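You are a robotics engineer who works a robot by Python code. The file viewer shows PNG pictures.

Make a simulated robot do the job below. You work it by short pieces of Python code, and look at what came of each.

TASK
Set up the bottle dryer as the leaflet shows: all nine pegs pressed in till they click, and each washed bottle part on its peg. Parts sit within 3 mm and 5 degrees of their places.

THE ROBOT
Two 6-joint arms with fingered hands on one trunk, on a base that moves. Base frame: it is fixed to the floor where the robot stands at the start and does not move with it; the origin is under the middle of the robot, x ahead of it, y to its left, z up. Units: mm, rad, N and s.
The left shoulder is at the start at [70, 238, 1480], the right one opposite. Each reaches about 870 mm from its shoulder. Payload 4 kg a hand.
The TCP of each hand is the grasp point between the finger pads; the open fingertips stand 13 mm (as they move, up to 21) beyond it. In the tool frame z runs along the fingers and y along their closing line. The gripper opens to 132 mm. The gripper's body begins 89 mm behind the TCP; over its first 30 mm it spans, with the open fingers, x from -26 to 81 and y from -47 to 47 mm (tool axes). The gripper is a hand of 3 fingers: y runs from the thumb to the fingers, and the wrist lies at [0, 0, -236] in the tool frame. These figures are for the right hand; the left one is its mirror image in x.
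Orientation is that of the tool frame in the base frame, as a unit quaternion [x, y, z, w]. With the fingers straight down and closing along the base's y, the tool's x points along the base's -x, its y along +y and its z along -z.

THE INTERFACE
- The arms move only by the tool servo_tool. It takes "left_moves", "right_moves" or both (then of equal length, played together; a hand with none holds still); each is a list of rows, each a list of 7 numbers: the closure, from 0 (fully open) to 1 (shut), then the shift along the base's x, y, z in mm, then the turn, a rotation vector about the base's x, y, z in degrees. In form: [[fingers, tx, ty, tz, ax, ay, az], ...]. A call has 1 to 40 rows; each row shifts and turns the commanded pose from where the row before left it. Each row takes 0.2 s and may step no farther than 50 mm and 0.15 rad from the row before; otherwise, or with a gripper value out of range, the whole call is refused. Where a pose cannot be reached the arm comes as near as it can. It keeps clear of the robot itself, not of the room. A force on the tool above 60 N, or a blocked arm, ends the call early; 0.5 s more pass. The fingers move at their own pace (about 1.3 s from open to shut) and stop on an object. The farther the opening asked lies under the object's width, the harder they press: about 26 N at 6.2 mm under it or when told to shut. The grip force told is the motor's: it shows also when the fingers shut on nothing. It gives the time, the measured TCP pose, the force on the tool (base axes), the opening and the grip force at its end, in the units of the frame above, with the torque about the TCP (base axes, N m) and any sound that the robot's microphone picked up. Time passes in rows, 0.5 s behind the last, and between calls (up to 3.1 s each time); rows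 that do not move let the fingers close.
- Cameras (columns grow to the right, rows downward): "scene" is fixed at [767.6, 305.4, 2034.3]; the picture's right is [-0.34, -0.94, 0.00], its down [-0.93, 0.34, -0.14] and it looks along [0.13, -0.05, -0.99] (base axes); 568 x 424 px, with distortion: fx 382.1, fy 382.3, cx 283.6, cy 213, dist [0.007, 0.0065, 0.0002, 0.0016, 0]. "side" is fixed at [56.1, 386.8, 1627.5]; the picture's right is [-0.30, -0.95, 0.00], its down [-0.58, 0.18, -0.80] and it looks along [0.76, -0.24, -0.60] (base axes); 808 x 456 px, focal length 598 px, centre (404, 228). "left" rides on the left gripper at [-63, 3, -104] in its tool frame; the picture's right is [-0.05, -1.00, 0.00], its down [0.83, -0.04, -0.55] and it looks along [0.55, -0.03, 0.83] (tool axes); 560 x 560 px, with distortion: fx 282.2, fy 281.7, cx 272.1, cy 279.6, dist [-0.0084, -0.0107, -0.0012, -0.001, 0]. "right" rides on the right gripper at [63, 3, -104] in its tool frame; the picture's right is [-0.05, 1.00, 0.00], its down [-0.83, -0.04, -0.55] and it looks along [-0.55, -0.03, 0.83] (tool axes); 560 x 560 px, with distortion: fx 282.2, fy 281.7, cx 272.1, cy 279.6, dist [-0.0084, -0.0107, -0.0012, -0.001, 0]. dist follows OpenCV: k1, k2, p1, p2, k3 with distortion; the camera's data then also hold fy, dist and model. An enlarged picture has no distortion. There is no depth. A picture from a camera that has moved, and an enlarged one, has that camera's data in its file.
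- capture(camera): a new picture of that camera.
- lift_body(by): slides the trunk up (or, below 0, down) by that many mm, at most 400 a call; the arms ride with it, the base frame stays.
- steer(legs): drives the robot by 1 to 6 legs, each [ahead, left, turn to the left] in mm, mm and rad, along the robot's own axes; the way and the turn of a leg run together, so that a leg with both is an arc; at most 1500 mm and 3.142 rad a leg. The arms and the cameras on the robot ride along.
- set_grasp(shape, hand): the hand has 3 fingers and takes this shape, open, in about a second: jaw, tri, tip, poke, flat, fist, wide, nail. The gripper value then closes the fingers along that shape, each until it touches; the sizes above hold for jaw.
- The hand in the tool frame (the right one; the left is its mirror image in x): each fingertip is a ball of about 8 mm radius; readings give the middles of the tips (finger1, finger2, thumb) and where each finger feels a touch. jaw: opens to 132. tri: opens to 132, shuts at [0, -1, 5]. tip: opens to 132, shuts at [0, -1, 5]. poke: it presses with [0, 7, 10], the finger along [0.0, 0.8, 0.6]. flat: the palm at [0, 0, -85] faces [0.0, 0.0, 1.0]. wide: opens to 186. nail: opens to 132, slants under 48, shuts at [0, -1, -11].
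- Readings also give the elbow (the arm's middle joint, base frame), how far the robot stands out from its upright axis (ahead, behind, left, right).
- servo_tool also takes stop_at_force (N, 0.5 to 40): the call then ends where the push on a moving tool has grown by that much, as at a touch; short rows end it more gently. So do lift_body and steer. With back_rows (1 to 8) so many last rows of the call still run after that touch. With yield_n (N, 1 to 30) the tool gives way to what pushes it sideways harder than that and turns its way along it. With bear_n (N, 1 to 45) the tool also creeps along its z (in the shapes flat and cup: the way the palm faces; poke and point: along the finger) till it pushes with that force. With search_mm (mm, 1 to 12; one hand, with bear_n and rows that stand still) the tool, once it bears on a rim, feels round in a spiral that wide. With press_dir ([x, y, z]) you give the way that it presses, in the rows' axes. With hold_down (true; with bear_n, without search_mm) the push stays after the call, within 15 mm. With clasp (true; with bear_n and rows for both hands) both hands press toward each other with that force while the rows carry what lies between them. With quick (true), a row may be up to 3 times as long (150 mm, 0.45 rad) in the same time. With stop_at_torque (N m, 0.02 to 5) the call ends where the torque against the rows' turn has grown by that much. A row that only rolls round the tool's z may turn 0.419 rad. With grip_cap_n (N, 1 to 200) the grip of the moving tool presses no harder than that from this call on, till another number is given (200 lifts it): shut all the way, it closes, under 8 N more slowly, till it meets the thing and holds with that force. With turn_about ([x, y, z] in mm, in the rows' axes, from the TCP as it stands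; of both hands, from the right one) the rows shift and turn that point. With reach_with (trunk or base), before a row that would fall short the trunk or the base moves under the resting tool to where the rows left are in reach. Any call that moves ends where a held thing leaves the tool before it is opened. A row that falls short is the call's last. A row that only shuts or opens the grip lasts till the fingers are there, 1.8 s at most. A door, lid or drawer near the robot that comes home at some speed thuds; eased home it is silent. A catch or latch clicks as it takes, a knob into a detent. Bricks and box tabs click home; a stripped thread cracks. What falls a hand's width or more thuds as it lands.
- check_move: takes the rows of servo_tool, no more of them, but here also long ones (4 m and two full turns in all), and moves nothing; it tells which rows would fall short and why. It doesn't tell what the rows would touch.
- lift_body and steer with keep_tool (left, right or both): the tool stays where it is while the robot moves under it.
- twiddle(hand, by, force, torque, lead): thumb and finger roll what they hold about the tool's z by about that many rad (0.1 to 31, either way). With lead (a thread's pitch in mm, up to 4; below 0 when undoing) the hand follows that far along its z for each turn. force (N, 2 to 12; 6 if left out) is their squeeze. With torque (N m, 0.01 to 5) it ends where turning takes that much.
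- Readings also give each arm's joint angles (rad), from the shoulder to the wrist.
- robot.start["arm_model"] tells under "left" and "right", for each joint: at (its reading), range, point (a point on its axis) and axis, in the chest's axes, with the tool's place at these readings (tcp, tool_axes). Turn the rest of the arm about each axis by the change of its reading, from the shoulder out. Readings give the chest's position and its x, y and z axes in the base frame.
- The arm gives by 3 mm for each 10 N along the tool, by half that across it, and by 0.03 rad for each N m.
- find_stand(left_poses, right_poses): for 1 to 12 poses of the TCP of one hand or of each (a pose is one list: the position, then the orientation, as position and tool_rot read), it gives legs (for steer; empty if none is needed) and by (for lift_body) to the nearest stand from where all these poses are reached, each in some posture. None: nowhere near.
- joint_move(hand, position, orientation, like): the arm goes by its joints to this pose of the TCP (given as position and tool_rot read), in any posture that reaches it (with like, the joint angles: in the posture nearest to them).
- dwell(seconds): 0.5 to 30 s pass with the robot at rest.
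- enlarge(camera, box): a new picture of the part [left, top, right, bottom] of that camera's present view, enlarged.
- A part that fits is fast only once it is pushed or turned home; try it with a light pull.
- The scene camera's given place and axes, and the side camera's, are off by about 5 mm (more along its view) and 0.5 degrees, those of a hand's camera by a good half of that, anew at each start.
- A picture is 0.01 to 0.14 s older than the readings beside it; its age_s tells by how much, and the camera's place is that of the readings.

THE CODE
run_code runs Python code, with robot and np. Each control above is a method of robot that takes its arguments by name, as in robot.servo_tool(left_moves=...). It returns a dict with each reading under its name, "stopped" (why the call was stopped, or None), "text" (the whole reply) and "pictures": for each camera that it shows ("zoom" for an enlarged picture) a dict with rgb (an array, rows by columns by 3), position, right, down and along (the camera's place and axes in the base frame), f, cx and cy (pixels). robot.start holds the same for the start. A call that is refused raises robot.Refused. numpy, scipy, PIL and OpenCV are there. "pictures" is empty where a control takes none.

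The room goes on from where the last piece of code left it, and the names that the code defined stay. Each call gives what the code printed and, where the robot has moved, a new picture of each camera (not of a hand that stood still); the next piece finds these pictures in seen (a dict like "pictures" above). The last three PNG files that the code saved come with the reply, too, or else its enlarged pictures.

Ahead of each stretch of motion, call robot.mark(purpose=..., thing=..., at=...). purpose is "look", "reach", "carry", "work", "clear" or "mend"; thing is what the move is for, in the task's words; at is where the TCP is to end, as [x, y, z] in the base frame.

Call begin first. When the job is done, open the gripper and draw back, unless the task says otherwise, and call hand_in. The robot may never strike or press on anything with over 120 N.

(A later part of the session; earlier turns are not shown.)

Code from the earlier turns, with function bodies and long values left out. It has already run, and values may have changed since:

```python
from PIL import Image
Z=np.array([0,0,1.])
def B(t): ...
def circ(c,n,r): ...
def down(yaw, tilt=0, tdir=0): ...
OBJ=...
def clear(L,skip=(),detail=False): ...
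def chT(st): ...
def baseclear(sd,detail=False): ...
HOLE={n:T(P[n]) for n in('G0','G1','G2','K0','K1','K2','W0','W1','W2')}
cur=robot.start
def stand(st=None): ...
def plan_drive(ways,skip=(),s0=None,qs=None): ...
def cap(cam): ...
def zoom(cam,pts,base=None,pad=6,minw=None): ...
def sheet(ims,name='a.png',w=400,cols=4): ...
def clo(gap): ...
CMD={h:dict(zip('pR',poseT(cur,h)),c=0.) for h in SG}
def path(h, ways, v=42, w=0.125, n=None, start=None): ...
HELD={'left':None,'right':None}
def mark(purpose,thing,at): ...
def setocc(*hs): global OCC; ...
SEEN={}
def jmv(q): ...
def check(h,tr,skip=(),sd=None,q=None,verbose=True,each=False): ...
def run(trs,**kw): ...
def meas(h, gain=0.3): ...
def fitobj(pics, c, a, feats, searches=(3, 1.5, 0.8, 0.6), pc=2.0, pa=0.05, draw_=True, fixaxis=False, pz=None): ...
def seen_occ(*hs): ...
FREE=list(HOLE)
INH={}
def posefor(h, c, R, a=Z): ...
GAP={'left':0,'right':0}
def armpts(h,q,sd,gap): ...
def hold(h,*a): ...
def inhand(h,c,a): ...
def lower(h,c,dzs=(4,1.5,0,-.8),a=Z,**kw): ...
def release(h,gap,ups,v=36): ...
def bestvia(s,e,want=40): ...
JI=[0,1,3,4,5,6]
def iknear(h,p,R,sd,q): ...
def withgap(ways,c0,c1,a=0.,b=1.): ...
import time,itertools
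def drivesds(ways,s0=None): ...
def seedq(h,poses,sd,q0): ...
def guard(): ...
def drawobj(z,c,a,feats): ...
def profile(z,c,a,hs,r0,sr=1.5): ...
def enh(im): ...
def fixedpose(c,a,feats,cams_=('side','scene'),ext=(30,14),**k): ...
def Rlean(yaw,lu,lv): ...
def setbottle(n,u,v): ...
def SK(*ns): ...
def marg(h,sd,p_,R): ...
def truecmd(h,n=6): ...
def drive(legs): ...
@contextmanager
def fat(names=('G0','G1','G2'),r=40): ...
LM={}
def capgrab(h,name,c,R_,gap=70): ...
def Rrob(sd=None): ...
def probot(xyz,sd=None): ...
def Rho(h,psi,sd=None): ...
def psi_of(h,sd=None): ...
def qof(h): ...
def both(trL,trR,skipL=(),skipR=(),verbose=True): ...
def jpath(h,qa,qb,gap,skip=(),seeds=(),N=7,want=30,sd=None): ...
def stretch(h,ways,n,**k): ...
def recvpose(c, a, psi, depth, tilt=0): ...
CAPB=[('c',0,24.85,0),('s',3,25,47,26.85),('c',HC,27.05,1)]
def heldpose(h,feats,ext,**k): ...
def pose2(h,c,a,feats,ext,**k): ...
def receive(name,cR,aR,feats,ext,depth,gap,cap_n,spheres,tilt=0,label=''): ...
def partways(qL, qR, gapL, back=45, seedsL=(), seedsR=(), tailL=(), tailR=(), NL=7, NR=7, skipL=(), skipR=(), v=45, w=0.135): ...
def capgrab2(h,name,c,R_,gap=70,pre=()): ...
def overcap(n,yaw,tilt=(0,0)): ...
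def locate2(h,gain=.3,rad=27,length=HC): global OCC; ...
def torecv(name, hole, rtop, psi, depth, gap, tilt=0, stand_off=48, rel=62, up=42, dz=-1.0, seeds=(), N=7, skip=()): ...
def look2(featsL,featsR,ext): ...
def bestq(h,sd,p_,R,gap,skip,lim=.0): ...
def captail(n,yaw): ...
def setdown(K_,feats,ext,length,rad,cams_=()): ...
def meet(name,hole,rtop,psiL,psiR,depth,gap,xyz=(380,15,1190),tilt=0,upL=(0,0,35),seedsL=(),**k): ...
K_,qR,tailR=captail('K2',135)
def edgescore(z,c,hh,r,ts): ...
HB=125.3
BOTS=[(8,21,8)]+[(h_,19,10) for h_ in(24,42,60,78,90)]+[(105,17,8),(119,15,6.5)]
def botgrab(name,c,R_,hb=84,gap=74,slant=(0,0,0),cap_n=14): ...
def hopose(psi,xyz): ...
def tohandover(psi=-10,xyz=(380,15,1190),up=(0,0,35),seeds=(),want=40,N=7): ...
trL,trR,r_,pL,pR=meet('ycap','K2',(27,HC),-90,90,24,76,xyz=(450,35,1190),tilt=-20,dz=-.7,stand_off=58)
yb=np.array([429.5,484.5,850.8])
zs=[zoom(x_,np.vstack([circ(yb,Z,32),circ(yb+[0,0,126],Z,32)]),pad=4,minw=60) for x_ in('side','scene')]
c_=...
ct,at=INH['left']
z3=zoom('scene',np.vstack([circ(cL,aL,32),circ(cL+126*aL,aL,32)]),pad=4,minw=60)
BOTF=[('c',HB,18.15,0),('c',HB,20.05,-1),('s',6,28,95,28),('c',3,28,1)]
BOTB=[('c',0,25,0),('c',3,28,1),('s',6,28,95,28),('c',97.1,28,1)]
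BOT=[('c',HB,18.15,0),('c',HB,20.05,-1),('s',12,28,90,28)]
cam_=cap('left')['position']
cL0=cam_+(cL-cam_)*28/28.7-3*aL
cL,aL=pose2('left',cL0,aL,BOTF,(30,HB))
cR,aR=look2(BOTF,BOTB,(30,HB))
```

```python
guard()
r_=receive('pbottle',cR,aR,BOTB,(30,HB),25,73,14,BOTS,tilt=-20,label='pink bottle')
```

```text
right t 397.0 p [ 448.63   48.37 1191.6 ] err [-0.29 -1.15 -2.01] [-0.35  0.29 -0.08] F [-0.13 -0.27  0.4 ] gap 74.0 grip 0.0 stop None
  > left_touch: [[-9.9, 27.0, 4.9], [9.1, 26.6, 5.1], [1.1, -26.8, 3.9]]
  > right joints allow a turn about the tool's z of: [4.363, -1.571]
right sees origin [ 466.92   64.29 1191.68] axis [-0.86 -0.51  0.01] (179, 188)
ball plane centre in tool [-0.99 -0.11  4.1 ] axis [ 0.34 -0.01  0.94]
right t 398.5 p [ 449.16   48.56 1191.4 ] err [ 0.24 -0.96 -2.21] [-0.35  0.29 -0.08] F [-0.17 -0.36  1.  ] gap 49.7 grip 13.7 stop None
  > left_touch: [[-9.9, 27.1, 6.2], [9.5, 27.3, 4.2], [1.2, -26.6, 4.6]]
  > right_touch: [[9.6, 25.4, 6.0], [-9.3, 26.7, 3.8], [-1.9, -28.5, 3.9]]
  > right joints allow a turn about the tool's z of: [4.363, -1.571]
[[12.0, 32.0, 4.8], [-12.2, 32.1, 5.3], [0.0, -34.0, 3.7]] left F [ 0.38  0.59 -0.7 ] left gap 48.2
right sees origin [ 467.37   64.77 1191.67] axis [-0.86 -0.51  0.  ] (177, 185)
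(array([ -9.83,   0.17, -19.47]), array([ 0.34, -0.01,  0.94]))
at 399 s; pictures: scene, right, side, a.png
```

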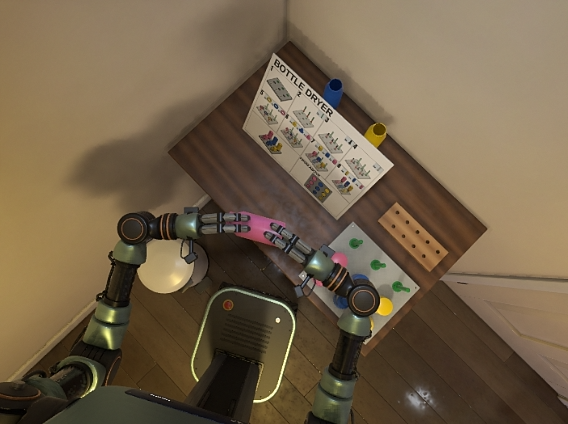

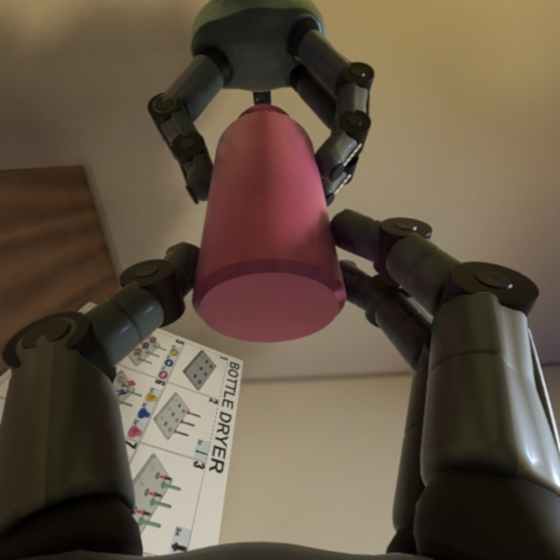

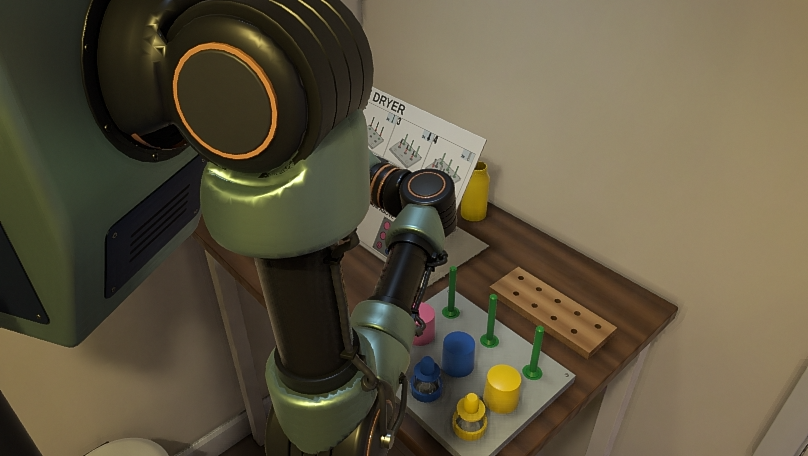

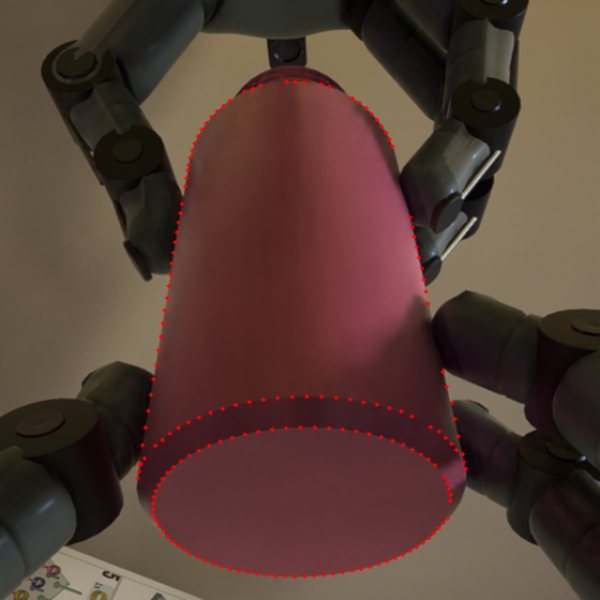

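```python
guard()
Hs=dict(HELD);HELD['left']=None;HELD['right']=None
setbottle('ybottle',430.6,483.5)
def margc(h,sd,p_,R,gap,skip):
    q=bestq(h,sd,p_,R,gap,skip,-.1)
    if q is None: return -1,-99
    return min(jmv(q)[JI].min(),1.4-q[1],q[3]-.3),clear(armpts(h,q,sd,gap),skip)
t0=time.time();RS=[]
for hd in range(-32,4,4):
  for u in range(450,600,15):
    for v in range(-160,-20,15):
        sd_=np.array([u,v,hd,1480.]);bc=baseclear(sd_)
        if bc<24: continue
        o_=[]
        for n_ in('G1','G2'):
            o_.append(max((min(marg('right',sd_,np.r_[HOLE[n_][:2],z_],down(270+td,t_,td)) for z_ in(975,1088)),td,t_) for td in(-50,-35,-20) for t_ in(20,28)))
        if o_[1][0]<.03: continue
        for n_ in('ybottle','bbottle'):
            o_.append(max((min(marg('left',sd_,np.r_[OBJ[n_][:2],z_],Rlean(32,lu,0)) for z_ in(939,1000)),lu) for lu in(-12,-6,0,6,12)))
        RS.append((round(min(x_[0] for x_ in o_),2),u,v,hd,round(bc),[tuple(np.round(x_,2)) for x_ in o_]))
RS.sort(key=lambda r:-r[0])
for r_ in RS[:8]: print(r_)
print(time.time()-t0);HELD.update(Hs)
```

```text
(np.float64(0.15), 450, -40, -20, 36, [(np.float64(0.15), np.float64(-35.0), np.float64(28.0)), (np.float64(0.27), np.float64(-35.0), np.float64(20.0)), (np.float64(0.18), np.float64(-12.0)), (np.float64(0.43), np.float64(-12.0))])
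(np.float64(0.14), 570, -130, 0, 28, [(np.float64(0.14), np.float64(-20.0), np.float64(28.0)), (np.float64(0.22), np.float64(-20.0), np.float64(28.0)), (np.float64(0.17), np.float64(-12.0)), (np.float64(0.18), np.float64(6.0))])
(np.float64(0.13), 465, -40, -20, 41, [(np.float64(0.13), np.float64(-35.0), np.float64(28.0)), (np.float64(0.26), np.float64(-35.0), np.float64(28.0)), (np.float64(0.21), np.float64(-12.0)), (np.float64(0.46), np.float64(-12.0))])
(np.float64(0.13), 570, -115, 0, 28, [(np.float64(0.13), np.float64(-20.0), np.float64(28.0)), (np.float64(0.18), np.float64(-20.0), np.float64(28.0)), (np.float64(0.15), np.float64(-12.0)), (np.float64(0.37), np.float64(6.0))])
(np.float64(0.11), 450, -25, -20, 36, [(np.float64(0.11), np.float64(-35.0), np.float64(28.0)), (np.float64(0.27), np.float64(-35.0), np.float64(28.0)), (np.float64(0.16), np.float64(-12.0)), (np.float64(0.45), np.float64(-12.0))])
(np.float64(0.11), 525, -70, -8, 25, [(np.float64(0.11), np.float64(-20.0), np.float64(28.0)), (np.float64(0.2), np.float64(-20.0), np.float64(28.0)), (np.float64(0.14), np.float64(-12.0)), (np.float64(0.31), np.float64(-12.0))])
(np.float64(0.1), 465, -55, -20, 27, [(np.float64(0.1), np.float64(-35.0), np.float64(28.0)), (np.float64(0.25), np.float64(-35.0), np.float64(28.0)), (np.float64(0.23), np.float64(-12.0)), (np.float64(0.44), np.float64(-12.0))])
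(np.float64(0.1), 465, -25, -20, 36, [(np.float64(0.1), np.float64(-35.0), np.float64(28.0)), (np.float64(0.24), np.float64(-35.0), np.float64(28.0)), (np.float64(0.2), np.float64(-12.0)), (np.float64(0.48), np.float64(-12.0))])
2.812570810317993
at 399 s; pictures: none, as the robot has not moved
```

```python
guard()
HELD['left']=None;HELD['right']=None
def sc_(m,c_): return min(m,(c_-8)/100)
t0=time.time();RS=[]
cands=[(u,v,hd) for hd,uu,vv_ in((4,(555,570,585),(-170,-150,-130)),(0,(545,555,565),(-150,-135,-120,-105)),(-4,(525,540,550),(-125,-105,-85)),(-8,(505,520),(-100,-80,-60)),(-12,(485,500),(-80,-60,-40)),(-16,(470,485),(-60,-40)),(-20,(450,465),(-45,-30))) for u in uu for v in vv_]
for u,v,hd in cands:
    sd_=np.array([u,v,hd,1480.]);bc=baseclear(sd_)
    if bc<26: continue
    o_=[]
    for n_ in('G1','G2'):
        o_.append(max((round(min(marg('right',sd_,np.r_[HOLE[n_][:2],z_],down(270+td,t_,td)) for z_ in(975,1088)),2),td,t_) for td in(-45,-35,-25) for t_ in(20,26)))
    for n_ in('ybottle','bbottle'):
        b_=[]
        for lu in(-12,-6,0,6):
          for lv in(0,-4):
            r2=[margc('left',sd_,np.r_[OBJ[n_][:2],z_],Rlean(40,lu,lv),74,SK(n_)) for z_ in(939,1000)]
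            m_,c_=min(x_[0] for x_ in r2),min(x_[1] for x_ in r2);b_.append((round(sc_(m_,c_),2),round(m_,2),round(c_),lu,lv))
        o_.append(max(b_))
    RS.append((min(x_[0] for x_ in o_),u,v,hd,round(bc),[tuple(float(y_) for y_ in x_) for x_ in o_]))
RS.sort(key=lambda r:-r[0])
for r_ in RS[:10]: print(r_)
print(time.time()-t0);HELD.update(Hs)
```

```text
(np.float64(0.09), 570, -130, 4, 40, [(0.1, -25.0, 26.0), (0.15, -25.0, 26.0), (0.09, 0.09, 20.0, -12.0, -4.0), (0.15, 0.17, 23.0, 6.0, -4.0)])
(np.float64(0.08), 465, -45, -20, 36, [(0.1, -45.0, 26.0), (0.27, -35.0, 26.0), (0.08, 0.09, 16.0, 0.0, 0.0), (0.16, 0.54, 24.0, -12.0, -4.0)])
(np.float64(0.07), 555, -130, 4, 27, [(0.1, -25.0, 26.0), (0.15, -25.0, 20.0), (0.07, 0.07, 20.0, -12.0, -4.0), (0.15, 0.2, 23.0, 6.0, -4.0)])
(np.float64(0.07), 470, -40, -16, 28, [(0.12, -25.0, 26.0), (0.21, -25.0, 20.0), (0.07, 0.07, 15.0, -6.0, 0.0), (0.12, 0.36, 20.0, -12.0, 0.0)])
(np.float64(0.07), 485, -40, -16, 33, [(0.07, -35.0, 26.0), (0.2, -25.0, 20.0), (0.07, 0.11, 15.0, -6.0, 0.0), (0.13, 0.47, 21.0, -12.0, -4.0)])
(np.float64(0.07), 450, -45, -20, 31, [(0.11, -35.0, 26.0), (0.26, -35.0, 26.0), (0.07, 0.12, 15.0, -6.0, 0.0), (0.13, 0.5, 21.0, -12.0, -4.0)])
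(np.float64(0.07), 465, -30, -20, 41, [(0.1, -35.0, 26.0), (0.24, -35.0, 26.0), (0.07, 0.07, 15.0, 0.0, 0.0), (0.15, 0.44, 23.0, -6.0, -4.0)])
(np.float64(0.06), 520, -60, -8, 27, [(0.06, -25.0, 26.0), (0.15, -25.0, 26.0), (0.08, 0.12, 16.0, -12.0, 0.0), (0.12, 0.3, 20.0, -12.0, 0.0)])
(np.float64(0.06), 500, -40, -12, 30, [(0.06, -25.0, 26.0), (0.17, -25.0, 26.0), (0.06, 0.06, 16.0, -6.0, 0.0), (0.12, 0.26, 20.0, -6.0, 0.0)])
(np.float64(0.06), 450, -30, -20, 41, [(0.12, -35.0, 26.0), (0.27, -35.0, 26.0), (0.06, 0.09, 14.0, -6.0, 0.0), (0.13, 0.4, 21.0, -6.0, -4.0)])
0.9884133338928223
at 399 s; pictures: none, as the robot has not moved
```

```python
guard()
HELD['left']=None;HELD['right']=None
RS=[]
for hd in range(-44,-8,4):
  for u in range(470,620,15):
    for v in range(-200,-40,15):
        sd_=np.array([u,v,hd,1480.]);bc=baseclear(sd_)
        if bc<32: continue
        o_=[]
        for n_ in('ybottle','bbottle'):
            b_=[]
            for lu in(-4,0,5,10):
                r2=[margc('left',sd_,np.r_[OBJ[n_][:2],z_],Rlean(38,lu,-2),74,SK(n_)) for z_ in(939,1000)]
                m_,c_=min(x_[0] for x_ in r2),min(x_[1] for x_ in r2);b_.append((round(min(m_,c_/130)-.001*abs(lu),3),round(m_,2),round(c_),lu))
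            o_.append(max(b_))
        RS.append((min(x_[0] for x_ in o_),u,v,hd,round(bc),[tuple(float(y_) for y_ in x_) for x_ in o_]))
RS.sort(key=lambda r:-r[0])
for r_ in RS[:12]: print(r_)
RS=[]
for hd in range(-20,24,4):
  for u in range(520,680,15):
    for v in range(-330,-90,20):
        sd_=np.array([u,v,hd,1480.]);bc=baseclear(sd_)
        if bc<35: continue
        m_=[min(marg('right',sd_,np.r_[HOLE[n_][:2],z_],down(233,20,-37)) for z_ in(975,1090)) for n_ in('G1','G2')]
        if min(m_)>.17: RS.append((round(np.hypot(u-530,v+120)+4*abs(hd+30)),u,v,hd,round(bc),np.round(m_,2)))
RS.sort(key=lambda r:r[0]);print(*RS[:5],sep='\n')
HELD.update(Hs)
```

```text
(np.float64(0.176), 605, -170, -32, 32, [(0.181, 0.35, 24.0, 5.0), (0.176, 0.32, 23.0, 0.0)])
(np.float64(0.17), 485, -95, -36, 33, [(0.174, 0.35, 23.0, -4.0), (0.17, 0.21, 23.0, 5.0)])
(np.float64(0.17), 590, -170, -36, 34, [(0.186, 0.31, 25.0, 10.0), (0.17, 0.21, 23.0, 5.0)])
(np.float64(0.17), 605, -170, -36, 38, [(0.186, 0.34, 25.0, 10.0), (0.17, 0.18, 23.0, 5.0)])
(np.float64(0.165), 485, -80, -36, 36, [(0.172, 0.34, 23.0, -4.0), (0.165, 0.28, 23.0, 10.0)])
(np.float64(0.165), 500, -95, -36, 39, [(0.18, 0.3, 23.0, 0.0), (0.165, 0.26, 23.0, 10.0)])
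(np.float64(0.165), 515, -110, -36, 38, [(0.18, 0.33, 23.0, 0.0), (0.165, 0.24, 23.0, 10.0)])
(np.float64(0.165), 530, -125, -36, 35, [(0.181, 0.27, 24.0, 5.0), (0.165, 0.24, 23.0, 10.0)])
(np.float64(0.165), 545, -125, -36, 37, [(0.181, 0.3, 24.0, 5.0), (0.165, 0.18, 23.0, 10.0)])
(np.float64(0.165), 560, -140, -36, 40, [(0.181, 0.33, 24.0, 5.0), (0.165, 0.2, 23.0, 10.0)])
(np.float64(0.165), 575, -155, -36, 37, [(0.181, 0.36, 24.0, 5.0), (0.165, 0.23, 23.0, 10.0)])
(np.float64(0.165), 590, -155, -36, 35, [(0.186, 0.31, 25.0, 10.0), (0.165, 0.19, 23.0, 10.0)])
(271, 580, -210, 12, 55, array([0.18, 0.22]))
(283, 565, -230, 12, 36, array([0.23, 0.3 ]))
(289, 580, -230, 12, 51, array([0.18, 0.28]))
(307, 580, -250, 12, 47, array([0.18, 0.35]))
(312, 595, -230, 16, 67, array([0.22, 0.18]))
at 399 s; pictures: none, as the robot has not moved
```

```python
guard()
def overbottle(n,dz,yaw=235):
    G_=np.r_[HOLE[n][:2],869+HB];p1,R1=posefor('right',G_+[0,0,dz],down(yaw,20,yaw+90),-Z);return G_,p1,R1
def leftoff(back=72,gap=74):
    l0=CMD['left'];ct,at=INH['left'];ax=l0['R']@at;HELD['left']=None
    return l0['p']+back*ax
def rightover(n,wait,yaw=235,seeds=(),want=32):
    sd=chT(cur);G_,p1,R1=overbottle(n,104+16,yaw);qR=bestq('right',sd,p1,R1,0,())
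    with fat(r=20): via=jpath('right',qof('right'),qR,GAP['right'],(),seeds,N=7,want=want)
    return G_,[dict(CMD['right'])]*wait+path('right',via+[(p1,R1,None)],v=42,w=.125)
pb_=leftoff();trL=release('left',72,[(pb_,None,None,28)])
G_,trR=rightover('G0',5)
cl_,jm_,aa_=both(trL,trR);print([clear(L,(),1)[0][:2] for L in check.Ls[5:]])
```

```text
left 20 rows; clearance (149.9, 'lwall', 54, 7) joint margin (0.25, 'j1', 0) max dq 0.07 q end [-0.11  0.36  0.    1.82  1.89 -1.18 -1.44]
right 20 rows; clearance (17.4, 'G0', 168, 19) joint margin (0.22, 'j1', 0) max dq 0.13 q end [ 0.18  0.25  0.    1.93  0.41 -1.77 -1.87]
arm to arm [ -4.   1.   6.   6.  10.  13.  36.  56.  71.  92. 116. 143. 172. 202. 230. 254. 270. 284. 294. 298.]
[(206.2, 'yteat'), (203.9, 'pteat'), (198.0, 'pteat'), (194.2, 'G0'), (182.0, 'G0'), (171.9, 'G0'), (163.9, 'G0'), (157.0, 'G0'), (139.6, 'G0'), (112.1, 'G0'), (82.3, 'G0'), (50.2, 'G0'), (23.9, 'G0'), (17.5, 'G0'), (17.4, 'G0')]
at 399 s; pictures: none, as the robot has not moved
```

```python
guard()
trR=[trR[0]]+trR
mark('carry','pink bottle',G_-[0,0,20])
run({'left':trL,'right':trR});assert cur['right_finger_gap']>44
h='right';locate2(h,.4,28,HB)
def heldbottle(show=True):
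    h='right';ct,at=INH[h];seen_occ(h);c=SEEN[h][0]+SEEN[h][1]@ct;a=SEEN[h][1]@at
    z=zoom(h,np.vstack([circ(c,a,30),circ(c+HB*a,a,30)]),pad=8);c,a=fitobj([z],c,a,BOTB,searches=(4,2,1,.6));setocc();inhand(h,c,a);heldbottle.z=z
    print('end',c,'tilt',np.degrees(a[:2]),fitobj.q,INH[h]);sheet([z['ov']],w=500);return c,a
c,a=heldbottle();print('mouth - hole',c+HB*a-np.r_[G_[:2],869])
```

```text
left t 403.9 p [ 329.99  -17.77 1193.3 ] err [-1.36 -0.44  3.4 ] [-0.    0.15 -0.  ] F [-0.28  0.35  1.1 ] gap 71.4 grip 0.1 stop None
right t 403.9 p [ 622.59  214.54 1091.9 ] err [ 1.56 -1.01 -0.74] [-0.14  0.09  0.15] F [-0.15  0.4   0.6 ] gap 48.8 grip 13.6 stop None
  > right_touch: [[9.8, 27.3, 5.1], [-9.5, 26.9, 4.0], [-0.2, -27.1, 4.1]]
  > left joints allow a turn about the tool's z of: [1.571, -4.363]
  > right joints allow a turn about the tool's z of: [4.712, -1.047]
locate ['G0', 'pcap'] read [ 622.48  214.89 1092.2 ] seen [ 621.62  214.07 1092.64] cmd [ 621.03  215.55 1092.64] rms 0.43
end [ 619.55  214.5  1114.5 ] tilt [-0.67  0.81] (161, 175) (array([ -9.32,   1.1 , -19.86]), array([ 0.33, -0.02,  0.95]))
mouth - hole [ -0.89  -0.78 120.22]
at 404 s; pictures: scene, right, left, side, a.png
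```

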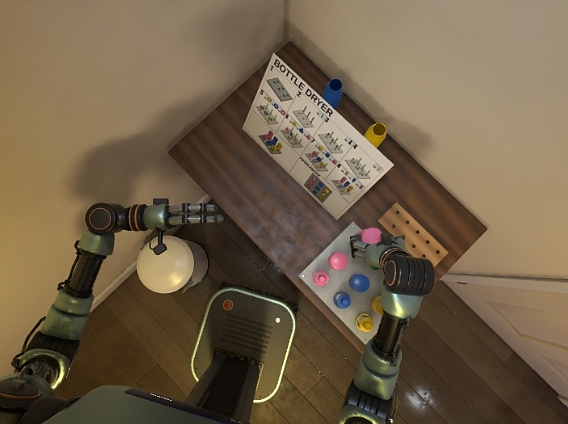

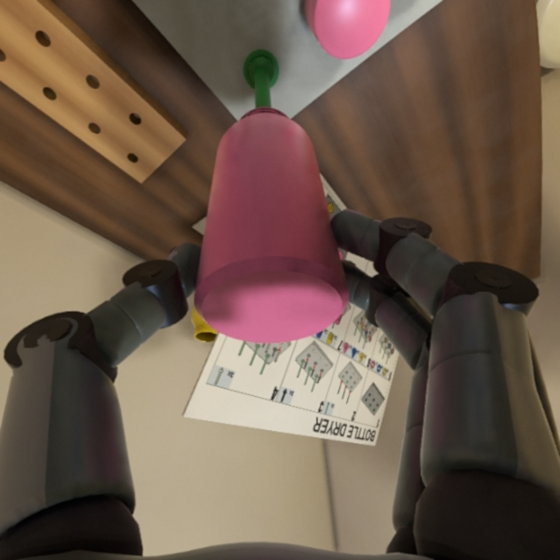

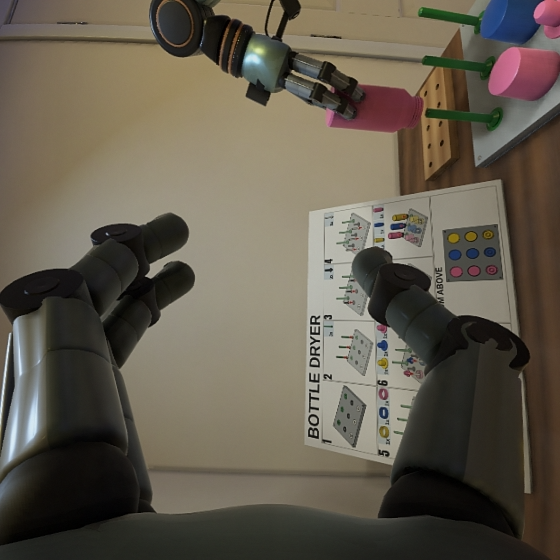

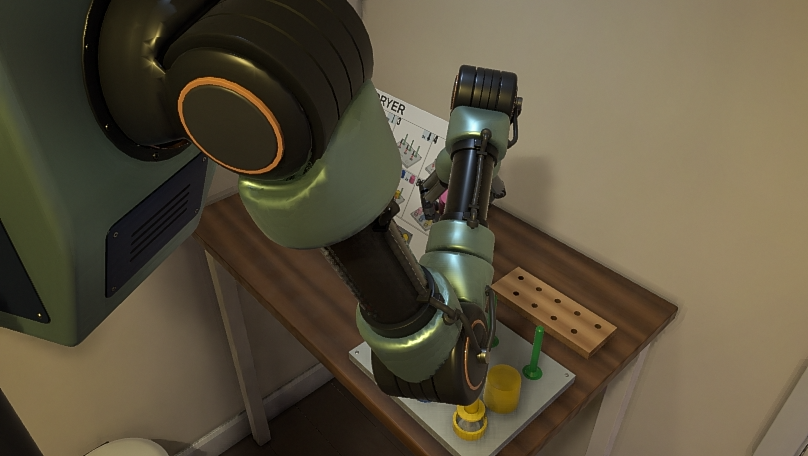

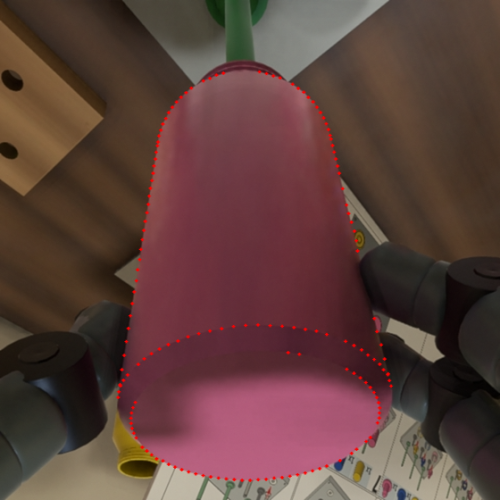

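```python
guard()
def bottledown(G_,n):
    h='right';p1,R1=posefor(h,G_+[0,0,8],CMD[h]['R'],-Z);z0=CMD[h]['p'][2]
    tr=path(h,[(np.r_[p1[:2],z0-12],R1,None,14),(p1,R1,None,22)]);cl_,jm_=check(h,tr,(n,))
    print([min(d_[:2] for d_ in clear(L,(n,),4) if d_[1]!='table') for L in check.Ls[-3:]]);assert jm_>.05
    run({h:tr});locate2(h,.4,28,HB);c,a=heldbottle();print('mouth - hole',c+HB*a-np.r_[G_[:2],869]);return c,a
c,a=bottledown(G_,'G0')
```

```text
right 7 rows; clearance (8.3, 'table', 134, 6) joint margin (0.24, 'j5', 0) max dq 0.07 q end [ 0.1   0.19  0.    1.67  0.35 -1.47 -1.99]
[(23.4, 'pcap'), (19.6, 'pcap'), (19.6, 'pcap')]
right t 405.9 p [620.46 216.84 979.1 ] err [-0.84  0.53 -1.37] [ 0.01 -0.21  0.09] F [-0.3   1.02 -1.  ] gap 48.8 grip 14.2 stop None
  > right_touch: [[10.1, 28.0, 4.6], [-8.5, 27.6, 4.2], [0.4, -27.6, 3.2]]
  > right joints allow a turn about the tool's z of: [4.887, -0.873]
locate ['pcap'] read [620.03 216.74 980.93] seen [621.21 215.94 980.57] cmd [621.29 216.31 980.47] rms 0.52
end [ 618.87  216.67 1002.47] tilt [ 0.1  -0.03] (167, 173) (array([ -9.28,   1.09, -19.96]), array([ 0.32, -0.02,  0.95]))
mouth - hole [ 0.11 -0.45  8.17]
at 406 s; pictures: scene, right, side, a.png
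```

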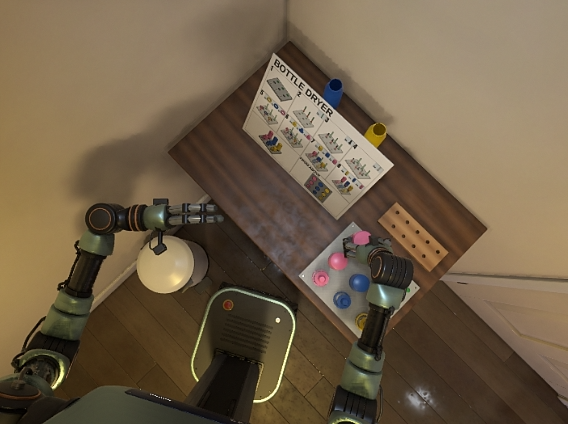

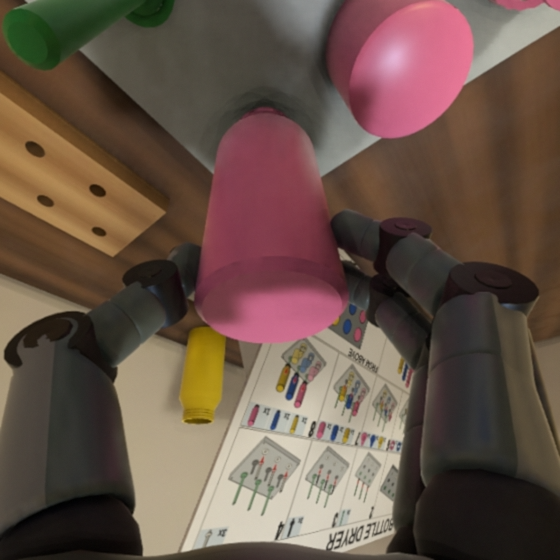

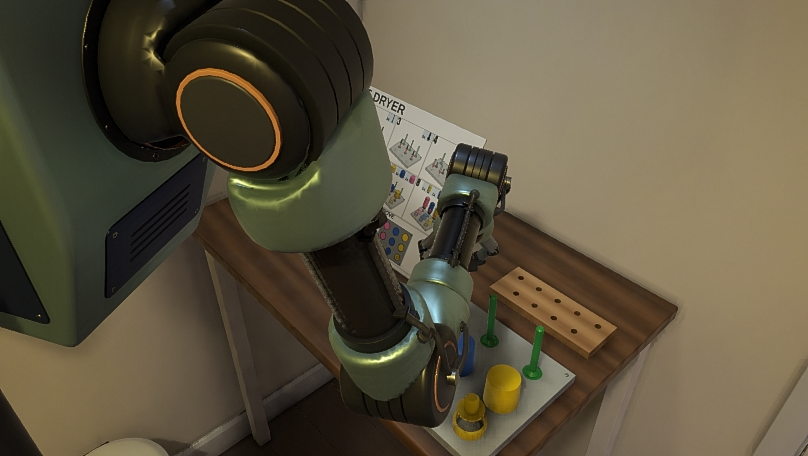

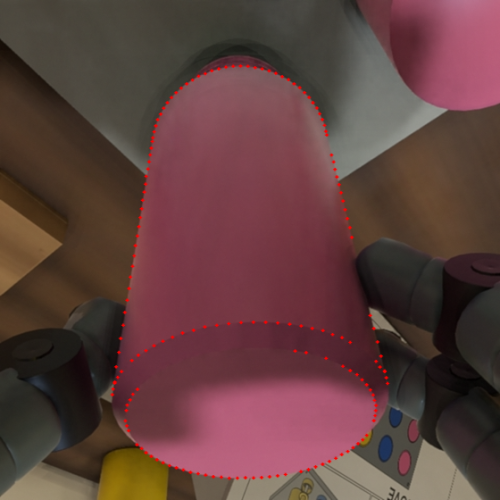

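```python
guard()
def bottleset(G_,left=True):
    h='right';lower(h,G_,dzs=(4,1.5,0,-1,-2,-3),a=-Z,stop_at_force=3)
    locate2(h,0,28,HB);c,a=heldbottle();print('mouth - hole',c+HB*a-np.r_[G_[:2],869],'end',(c-G_)[:2]);ims=[heldbottle.z['ov']]
    seen_occ(h)
    for x_ in('scene','side'):
        z=zoom(x_,np.vstack([circ(c,a,32),circ(c+HB*a,a,32)]),pad=6)
        try: c2,a2=fitobj([z],np.r_[c[:2],G_[2]],-Z,BOTB,pa=.002,pz=.1);print(x_,c2-G_,fitobj.q)
        except Exception as ex: print(x_,'no fit')
        ims.append(z['ov'])
    setocc();sheet(ims,w=500);return c,a
c,a=bottleset(G_)
```

```text
right t 407.5 p [620.48 217.38 971.3 ] err [-0.79  1.04  1.91] [ 0.03 -0.08 -0.12] F [0.01 1.21 0.  ] gap 48.8 grip 14.1 stop stopped in row 5 (right hand): the force on the tool changed by as much as was asked; the commanded pose now lies on the row's line, as far along as the tool got
  > right_touch: [[10.0, 26.3, 4.7], [-9.4, 27.3, 4.0], [-0.4, -26.8, 4.3]]
  > right joints allow a turn about the tool's z of: [4.887, -0.873]
  > stopped in row 5 (right hand): the force on the tool changed by as much as was asked; the commanded pose now lies on the row's line, as far along as the tool got
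locate ['pcap'] read [619.65 217.83 972.38] seen [620.47 216.89 972.11] cmd [620.48 217.38 971.3 ] rms 0.45
end [618.1  217.63 994.12] tilt [ 0.2  -0.12] (168, 175) (array([ -9.34,   1.08, -20.05]), array([ 0.33, -0.02,  0.95]))
mouth - hole [-0.43  0.32 -0.18] end [-0.87  0.58]
scene [-0.52  0.71  0.  ] (84, 89)
side [0.02 2.47 0.  ] (61, 109)
at 408 s; pictures: scene, right, side, a.png
```

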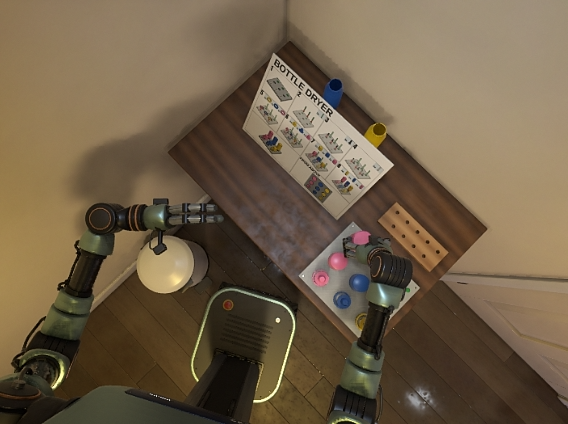

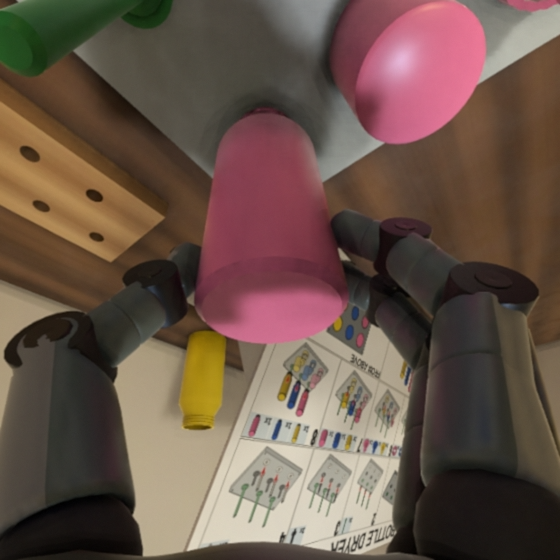

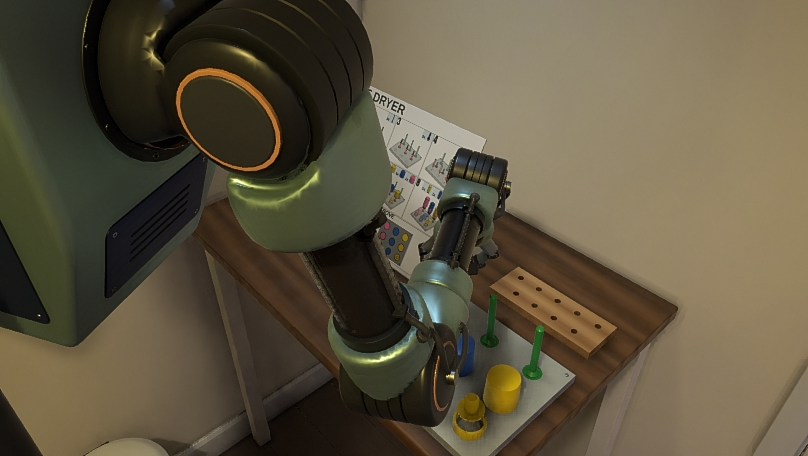

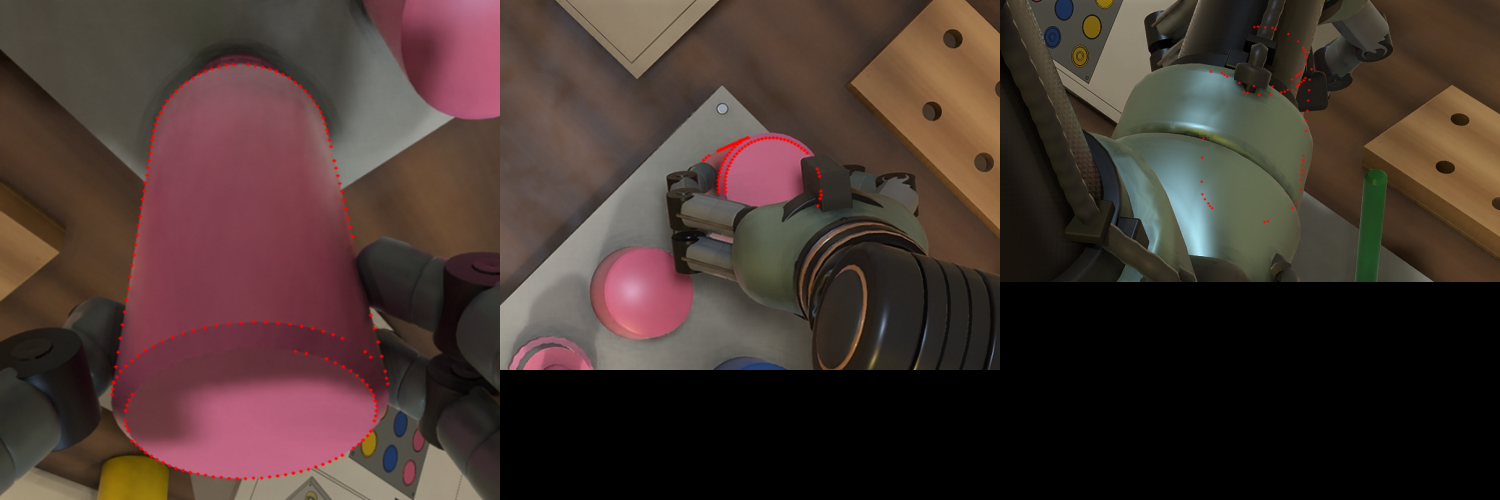

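```python
guard()
sE=np.array([603,-172,-33,1480.]);vv=bestvia(stand(),sE);print(vv);sds=drivesds([vv,sE])
HO=(430,35,1200)
def rightwait(name,hole,rel=74,up=58,dz=0.,cH=None,aH=None):
    h='right';sd=chT(cur);s0=dict(CMD[h]);HELD[h]=None;OBJ[name]=(*HOLE[hole][:2],28.2,869+HB)
    if hole in FREE: FREE.remove(hole)
    if cH is None: aH=Rrob()[:,1];cH=probot(HO)-88*aH
    pR,RR=recvpose(cH,aH,90,25,-20);pR0=pR-58*aH;pu=s0['p']+[0,0,up]
    qa=iknear(h,pu,s0['R'],sd,qof(h));qb=iknear(h,pR0,RR,sd,np.array([-.1,.3,0,1.83,1.9,-1.2,-1.4]))
    with fat(r=20): via=jpath(h,qa,qb,rel,(),(),N=7,want=36)
    tr=release(h,rel,[(s0['p']+[0,0,up*.55],None,None,20),(pu,None,None,28)]+via+[(pR0,RR,None)],v=45)
    return tr,qb
trR,qR=rightwait('pbottle','G0')
print(both([dict(CMD['left'])],trR,(),('pbottle','G0')));print('own',[round(clear(L,[k for k in OBJ if k!='pbottle'])) for L in check.Ls])
legs=plan_drive([vv,sE],qs={'left':qof('left'),'right':qR});print(legs)
```

```text
[ 679.04 -226.45  -37.91]
left 21 rows; clearance (149.8, 'lwall', 54, 0) joint margin (0.51, 'j1', 0) max dq 0.02 q end [-0.11  0.35  0.    1.82  1.88 -1.18 -1.44]
right 21 rows; clearance (35.7, 'pcap', 9, 2) joint margin (0.34, 'j1', 0) max dq 0.18 q end [-0.21  0.33  0.    1.96  1.82 -1.1  -1.4 ]
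arm to arm [323. 321. 320. 317. 312. 305. 296. 282. 268. 255. 241. 228. 216. 207. 199. 191. 182. 174. 168. 165. 164.]
(35.7, 0.34, np.float64(164.09853123075985))
own [-1, 4, 9, 9, 9, 19, 31, 37, 45, 54, 64, 76, 90, 104, 117, 129, 142, 157, 173, 184, 187]
base (32, 'pedal') [ 603. -172.  -33. 1480.] arms [((49.5, 'leaf', 54), 'left'), ((165.6, 'pbottle', 23), 'right')]
[[145.34684025313982, -24.214183543591176, -1.174938305334285], [0.23859971259787738, 93.55498881416948, 0.08573813629170761]]
at 408 s; pictures: none, as the robot has not moved
```

```python
guard()
mark('clear','pink bottle',trR[-1]['p'])
run({'right':trR});setocc()
c_,a_=fixedpose(G_,-Z,BOTB,('scene',),ext=(75,62),pz=.1,pa=.01);print('pink bottle',c_-G_);Image.open('a.png').save('c.png')
mark('reach','yellow bottle',np.r_[OBJ['ybottle'][:2],939])
drive(legs)
for n_ in('ybottle','bbottle'):
    c_,a_=fixedpose(np.r_[OBJ[n_][:2],850.8],Z,BOT,('scene',),ext=(75,65),pa=.003,pz=.2);print(n_,c_[:2]-OBJ[n_][:2])
```

```text
right t 413.2 p [ 513.23   60.02 1199.9 ] err [ 0.25 -0.77  0.77] [-0.21  0.04 -0.18] F [ 0.01 -0.22 -0.5 ] gap 72.5 grip 0.0 stop None
  > right joints allow a turn about the tool's z of: [4.363, -1.571]
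origin [618.58 217.79 994.3 ] tilt [-0.06 -0.06] (200, 201)
pink bottle [-0.39  0.73 -0.  ]
stand [ 604.46 -167.17  -32.7  1480.3 ] stopped None
origin [430.62 483.42 850.8 ] tilt [0.01 0.01] (160, 161)
ybottle [ 0.02 -0.08]
origin [247.64 489.5  850.8 ] tilt [-0.    0.01] (163, 163)
bbottle [-0.06 -0.  ]
at 418 s; pictures: scene, right, left, side, c.png, a.png
```

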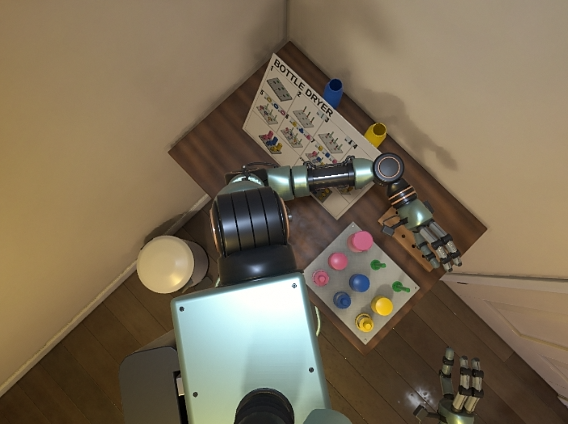

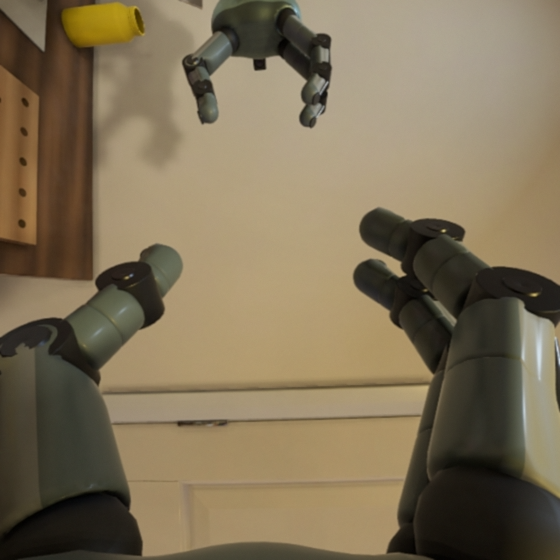

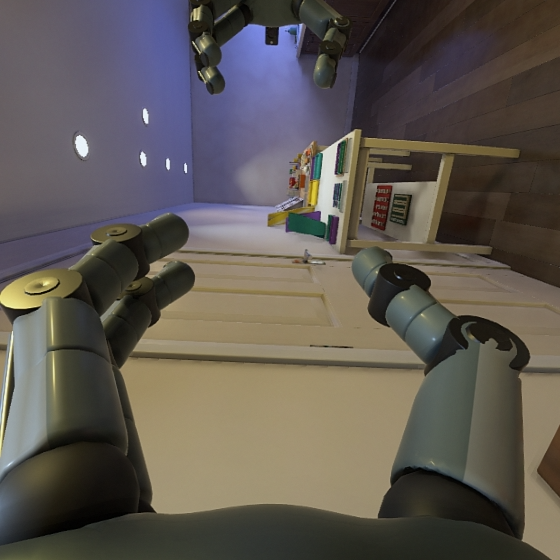

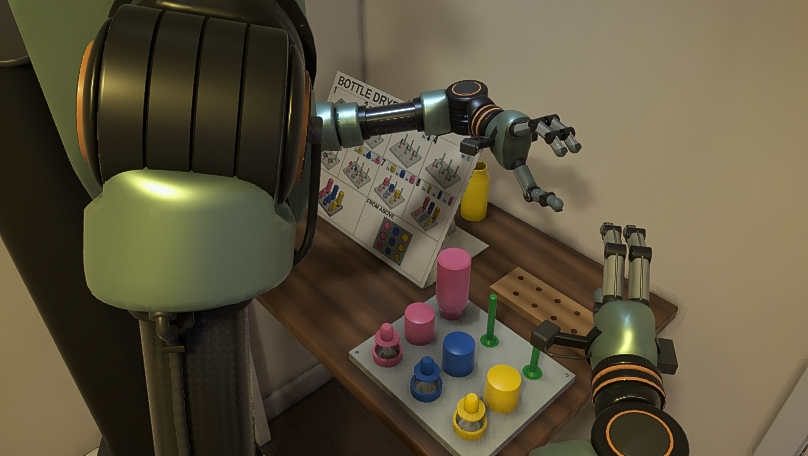

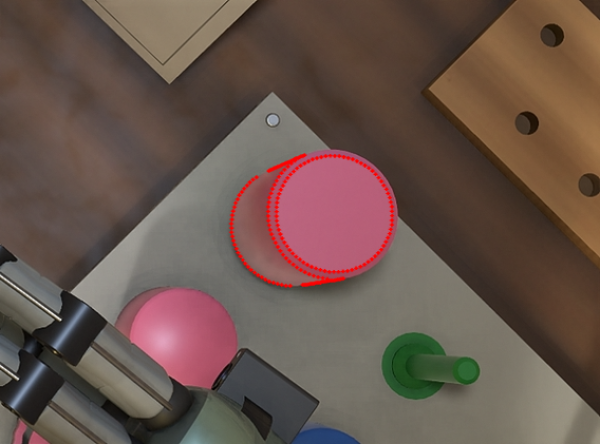

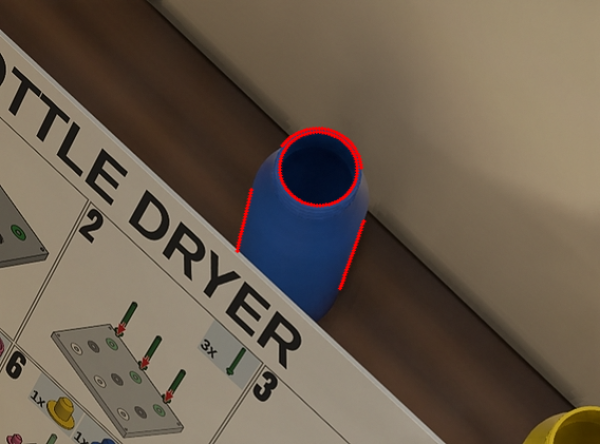

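```python
guard();h='left';sd=chT(cur)
def bestgrasp(n_):
    rr=[]
    for yaw in(20,30,40,50):
        for lu in(-4,0,4,8,12):
            for lv in(2,0,-2,-4):
                R=Rlean(yaw,lu,lv);b=np.r_[OBJ[n_][:2],850.8+85]-4.6*R[:,2]
                r2=[margc('left',sd,b+[0,0,dz],R,74,SK(n_)) for dz in(0,30,62)]
                m_,c_=min(x_[0] for x_ in r2),min(x_[1] for x_ in r2);rr.append((round(min(m_*130,c_)-.15*abs(lu)-.3*abs(lv),1),round(m_,2),round(c_,1),yaw,lu,lv))
    rr.sort(reverse=True);print(n_,*[tuple(float(y_) for y_ in x_) for x_ in rr[:4]]);return Rlean(*rr[0][3:])
Ryb=bestgrasp('ybottle');Rbb=bestgrasp('bbottle')
hov=np.r_[OBJ['ybottle'][:2],850.8+85]-4.6*Ryb[:,2]+[0,-1,62]
qb=bestq(h,sd,hov,Ryb,0,());sds_=seedq(h,[((620,440,1060),down(45,15,180)),((520,480,1025),down(40))],sd,qof(h))
via=jpath(h,qof(h),qb,74,(),sds_,N=11,want=34)
tr=path(h,withgap(via,CMD[h]['c'],clo(76))+[(hov,Ryb,clo(76),24)],v=42);cl_,jm_=check(h,tr,(),each=True);print(both(tr,[dict(CMD['right'])],verbose=False))
```

```text
ybottle (26.0, 0.38, 26.0, 40.0, 0.0, 0.0) (25.5, 0.35, 26.1, 30.0, 0.0, 2.0) (25.4, 0.44, 26.0, 40.0, -4.0, 0.0) (25.4, 0.33, 26.0, 40.0, 4.0, 0.0)
bbottle (28.2, 0.32, 28.2, 20.0, 0.0, 0.0) (27.8, 0.33, 29.0, 20.0, -4.0, 2.0) (27.7, 0.35, 28.3, 20.0, 0.0, 2.0) (27.7, 0.3, 28.3, 20.0, -4.0, 0.0)
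0 [ 750.  276. 1188.] [-0.1   0.39  0.    1.82  1.86 -1.19 -1.37] (44.7, 'leaf', 45)
1 [ 739.  291. 1180.] [-0.07  0.45  0.    1.8   1.83 -1.2  -1.27] (47.5, 'leaf', 45)
2 [ 727.  310. 1170.] [-0.02  0.5   0.    1.77  1.79 -1.24 -1.15] (55.9, 'leaf', 45)
3 [ 715.  330. 1159.] [ 0.02  0.53  0.    1.73  1.73 -1.29 -1.05] (65.6, 'leaf', 37)
4 [ 702.  350. 1148.] [ 0.07  0.56  0.    1.69  1.67 -1.34 -0.95] (58.6, 'leaf', 31)
5 [ 688.  370. 1136.] [ 0.12  0.58  0.    1.64  1.6  -1.39 -0.86] (51.3, 'leaf', 31)
6 [ 672.  389. 1124.] [ 0.16  0.6   0.    1.6   1.52 -1.45 -0.79] (47.8, 'leaf', 30)
7 [ 654.  409. 1112.] [ 0.21  0.61  0.    1.55  1.43 -1.5  -0.73] (41.3, 'leaf', 22)
8 [ 633.  426. 1099.] [ 0.24  0.62  0.    1.52  1.33 -1.55 -0.68] (33.7, 'leaf', 23)
9 [ 610.  440. 1087.] [ 0.26  0.63  0.    1.49  1.25 -1.58 -0.63] (32.6, 'leaf', 23)
10 [ 585.  450. 1076.] [ 0.26  0.65  0.    1.48  1.17 -1.61 -0.58] (35.8, 'bwall', 55)
11 [ 559.  458. 1065.] [ 0.25  0.67  0.    1.48  1.09 -1.63 -0.52] (34.3, 'bwall', 55)
12 [ 531.  465. 1053.] [ 0.24  0.68  0.    1.47  1.01 -1.64 -0.47] (34.0, 'bwall', 55)
13 [ 501.  471. 1040.] [ 0.23  0.7   0.    1.46  0.92 -1.65 -0.43] (33.7, 'bwall', 55)
14 [ 469.  477. 1024.] [ 0.22  0.7   0.    1.43  0.82 -1.65 -0.41] (30.9, 'leaf', 40)
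15 [ 446.  481. 1012.] [ 0.2   0.7   0.    1.41  0.74 -1.64 -0.4 ] (24.8, 'ybottle_n', 29)
16 [ 434.  482. 1005.] [ 0.19  0.7   0.    1.41  0.7  -1.63 -0.4 ] (23.8, 'ybottle_n', 29)
17 [ 431.  482. 1002.] [ 0.18  0.7   0.    1.41  0.68 -1.63 -0.41] (24.2, 'ybottle_n', 29)
left 18 rows; clearance (23.8, 'ybottle_n', 29, 16) joint margin (0.35, 'j5', 14) max dq 0.12 q end [ 0.18  0.7   0.    1.41  0.68 -1.63 -0.41]
(23.8, 0.35, np.float64(175.18444611266258))
at 418 s; pictures: none, as the robot has not moved
```

```python
guard()
Qy=optq.Q.copy()
run({h:tr});meas(h,gain=.3)
c,a=pose2(h,np.r_[OBJ['ybottle'][:2],850.8],Z,BOTF,(30,HB),pa=.003,searches=(4,2.5,1.5,.8,.6),pc=4);sheet([pose2.z['ov']],w=500);print(c-SEEN[h][0])
```

```text
left t 421.9 p [ 431.04  482.09 1002.7 ] err [ 0.44 -0.41  0.3 ] [-0.39 -0.13  0.09] F [ 0.01 -0.22  0.5 ] gap 76.1 grip 0.0 stop None
  > left joints allow a turn about the tool's z of: [2.618, -3.316]
left sees origin [430.   483.91 850.58] axis [0. 0. 1.] (201, 202)
[  -0.95    1.27 -150.59]
at 422 s; pictures: scene, left, side, a.png
```

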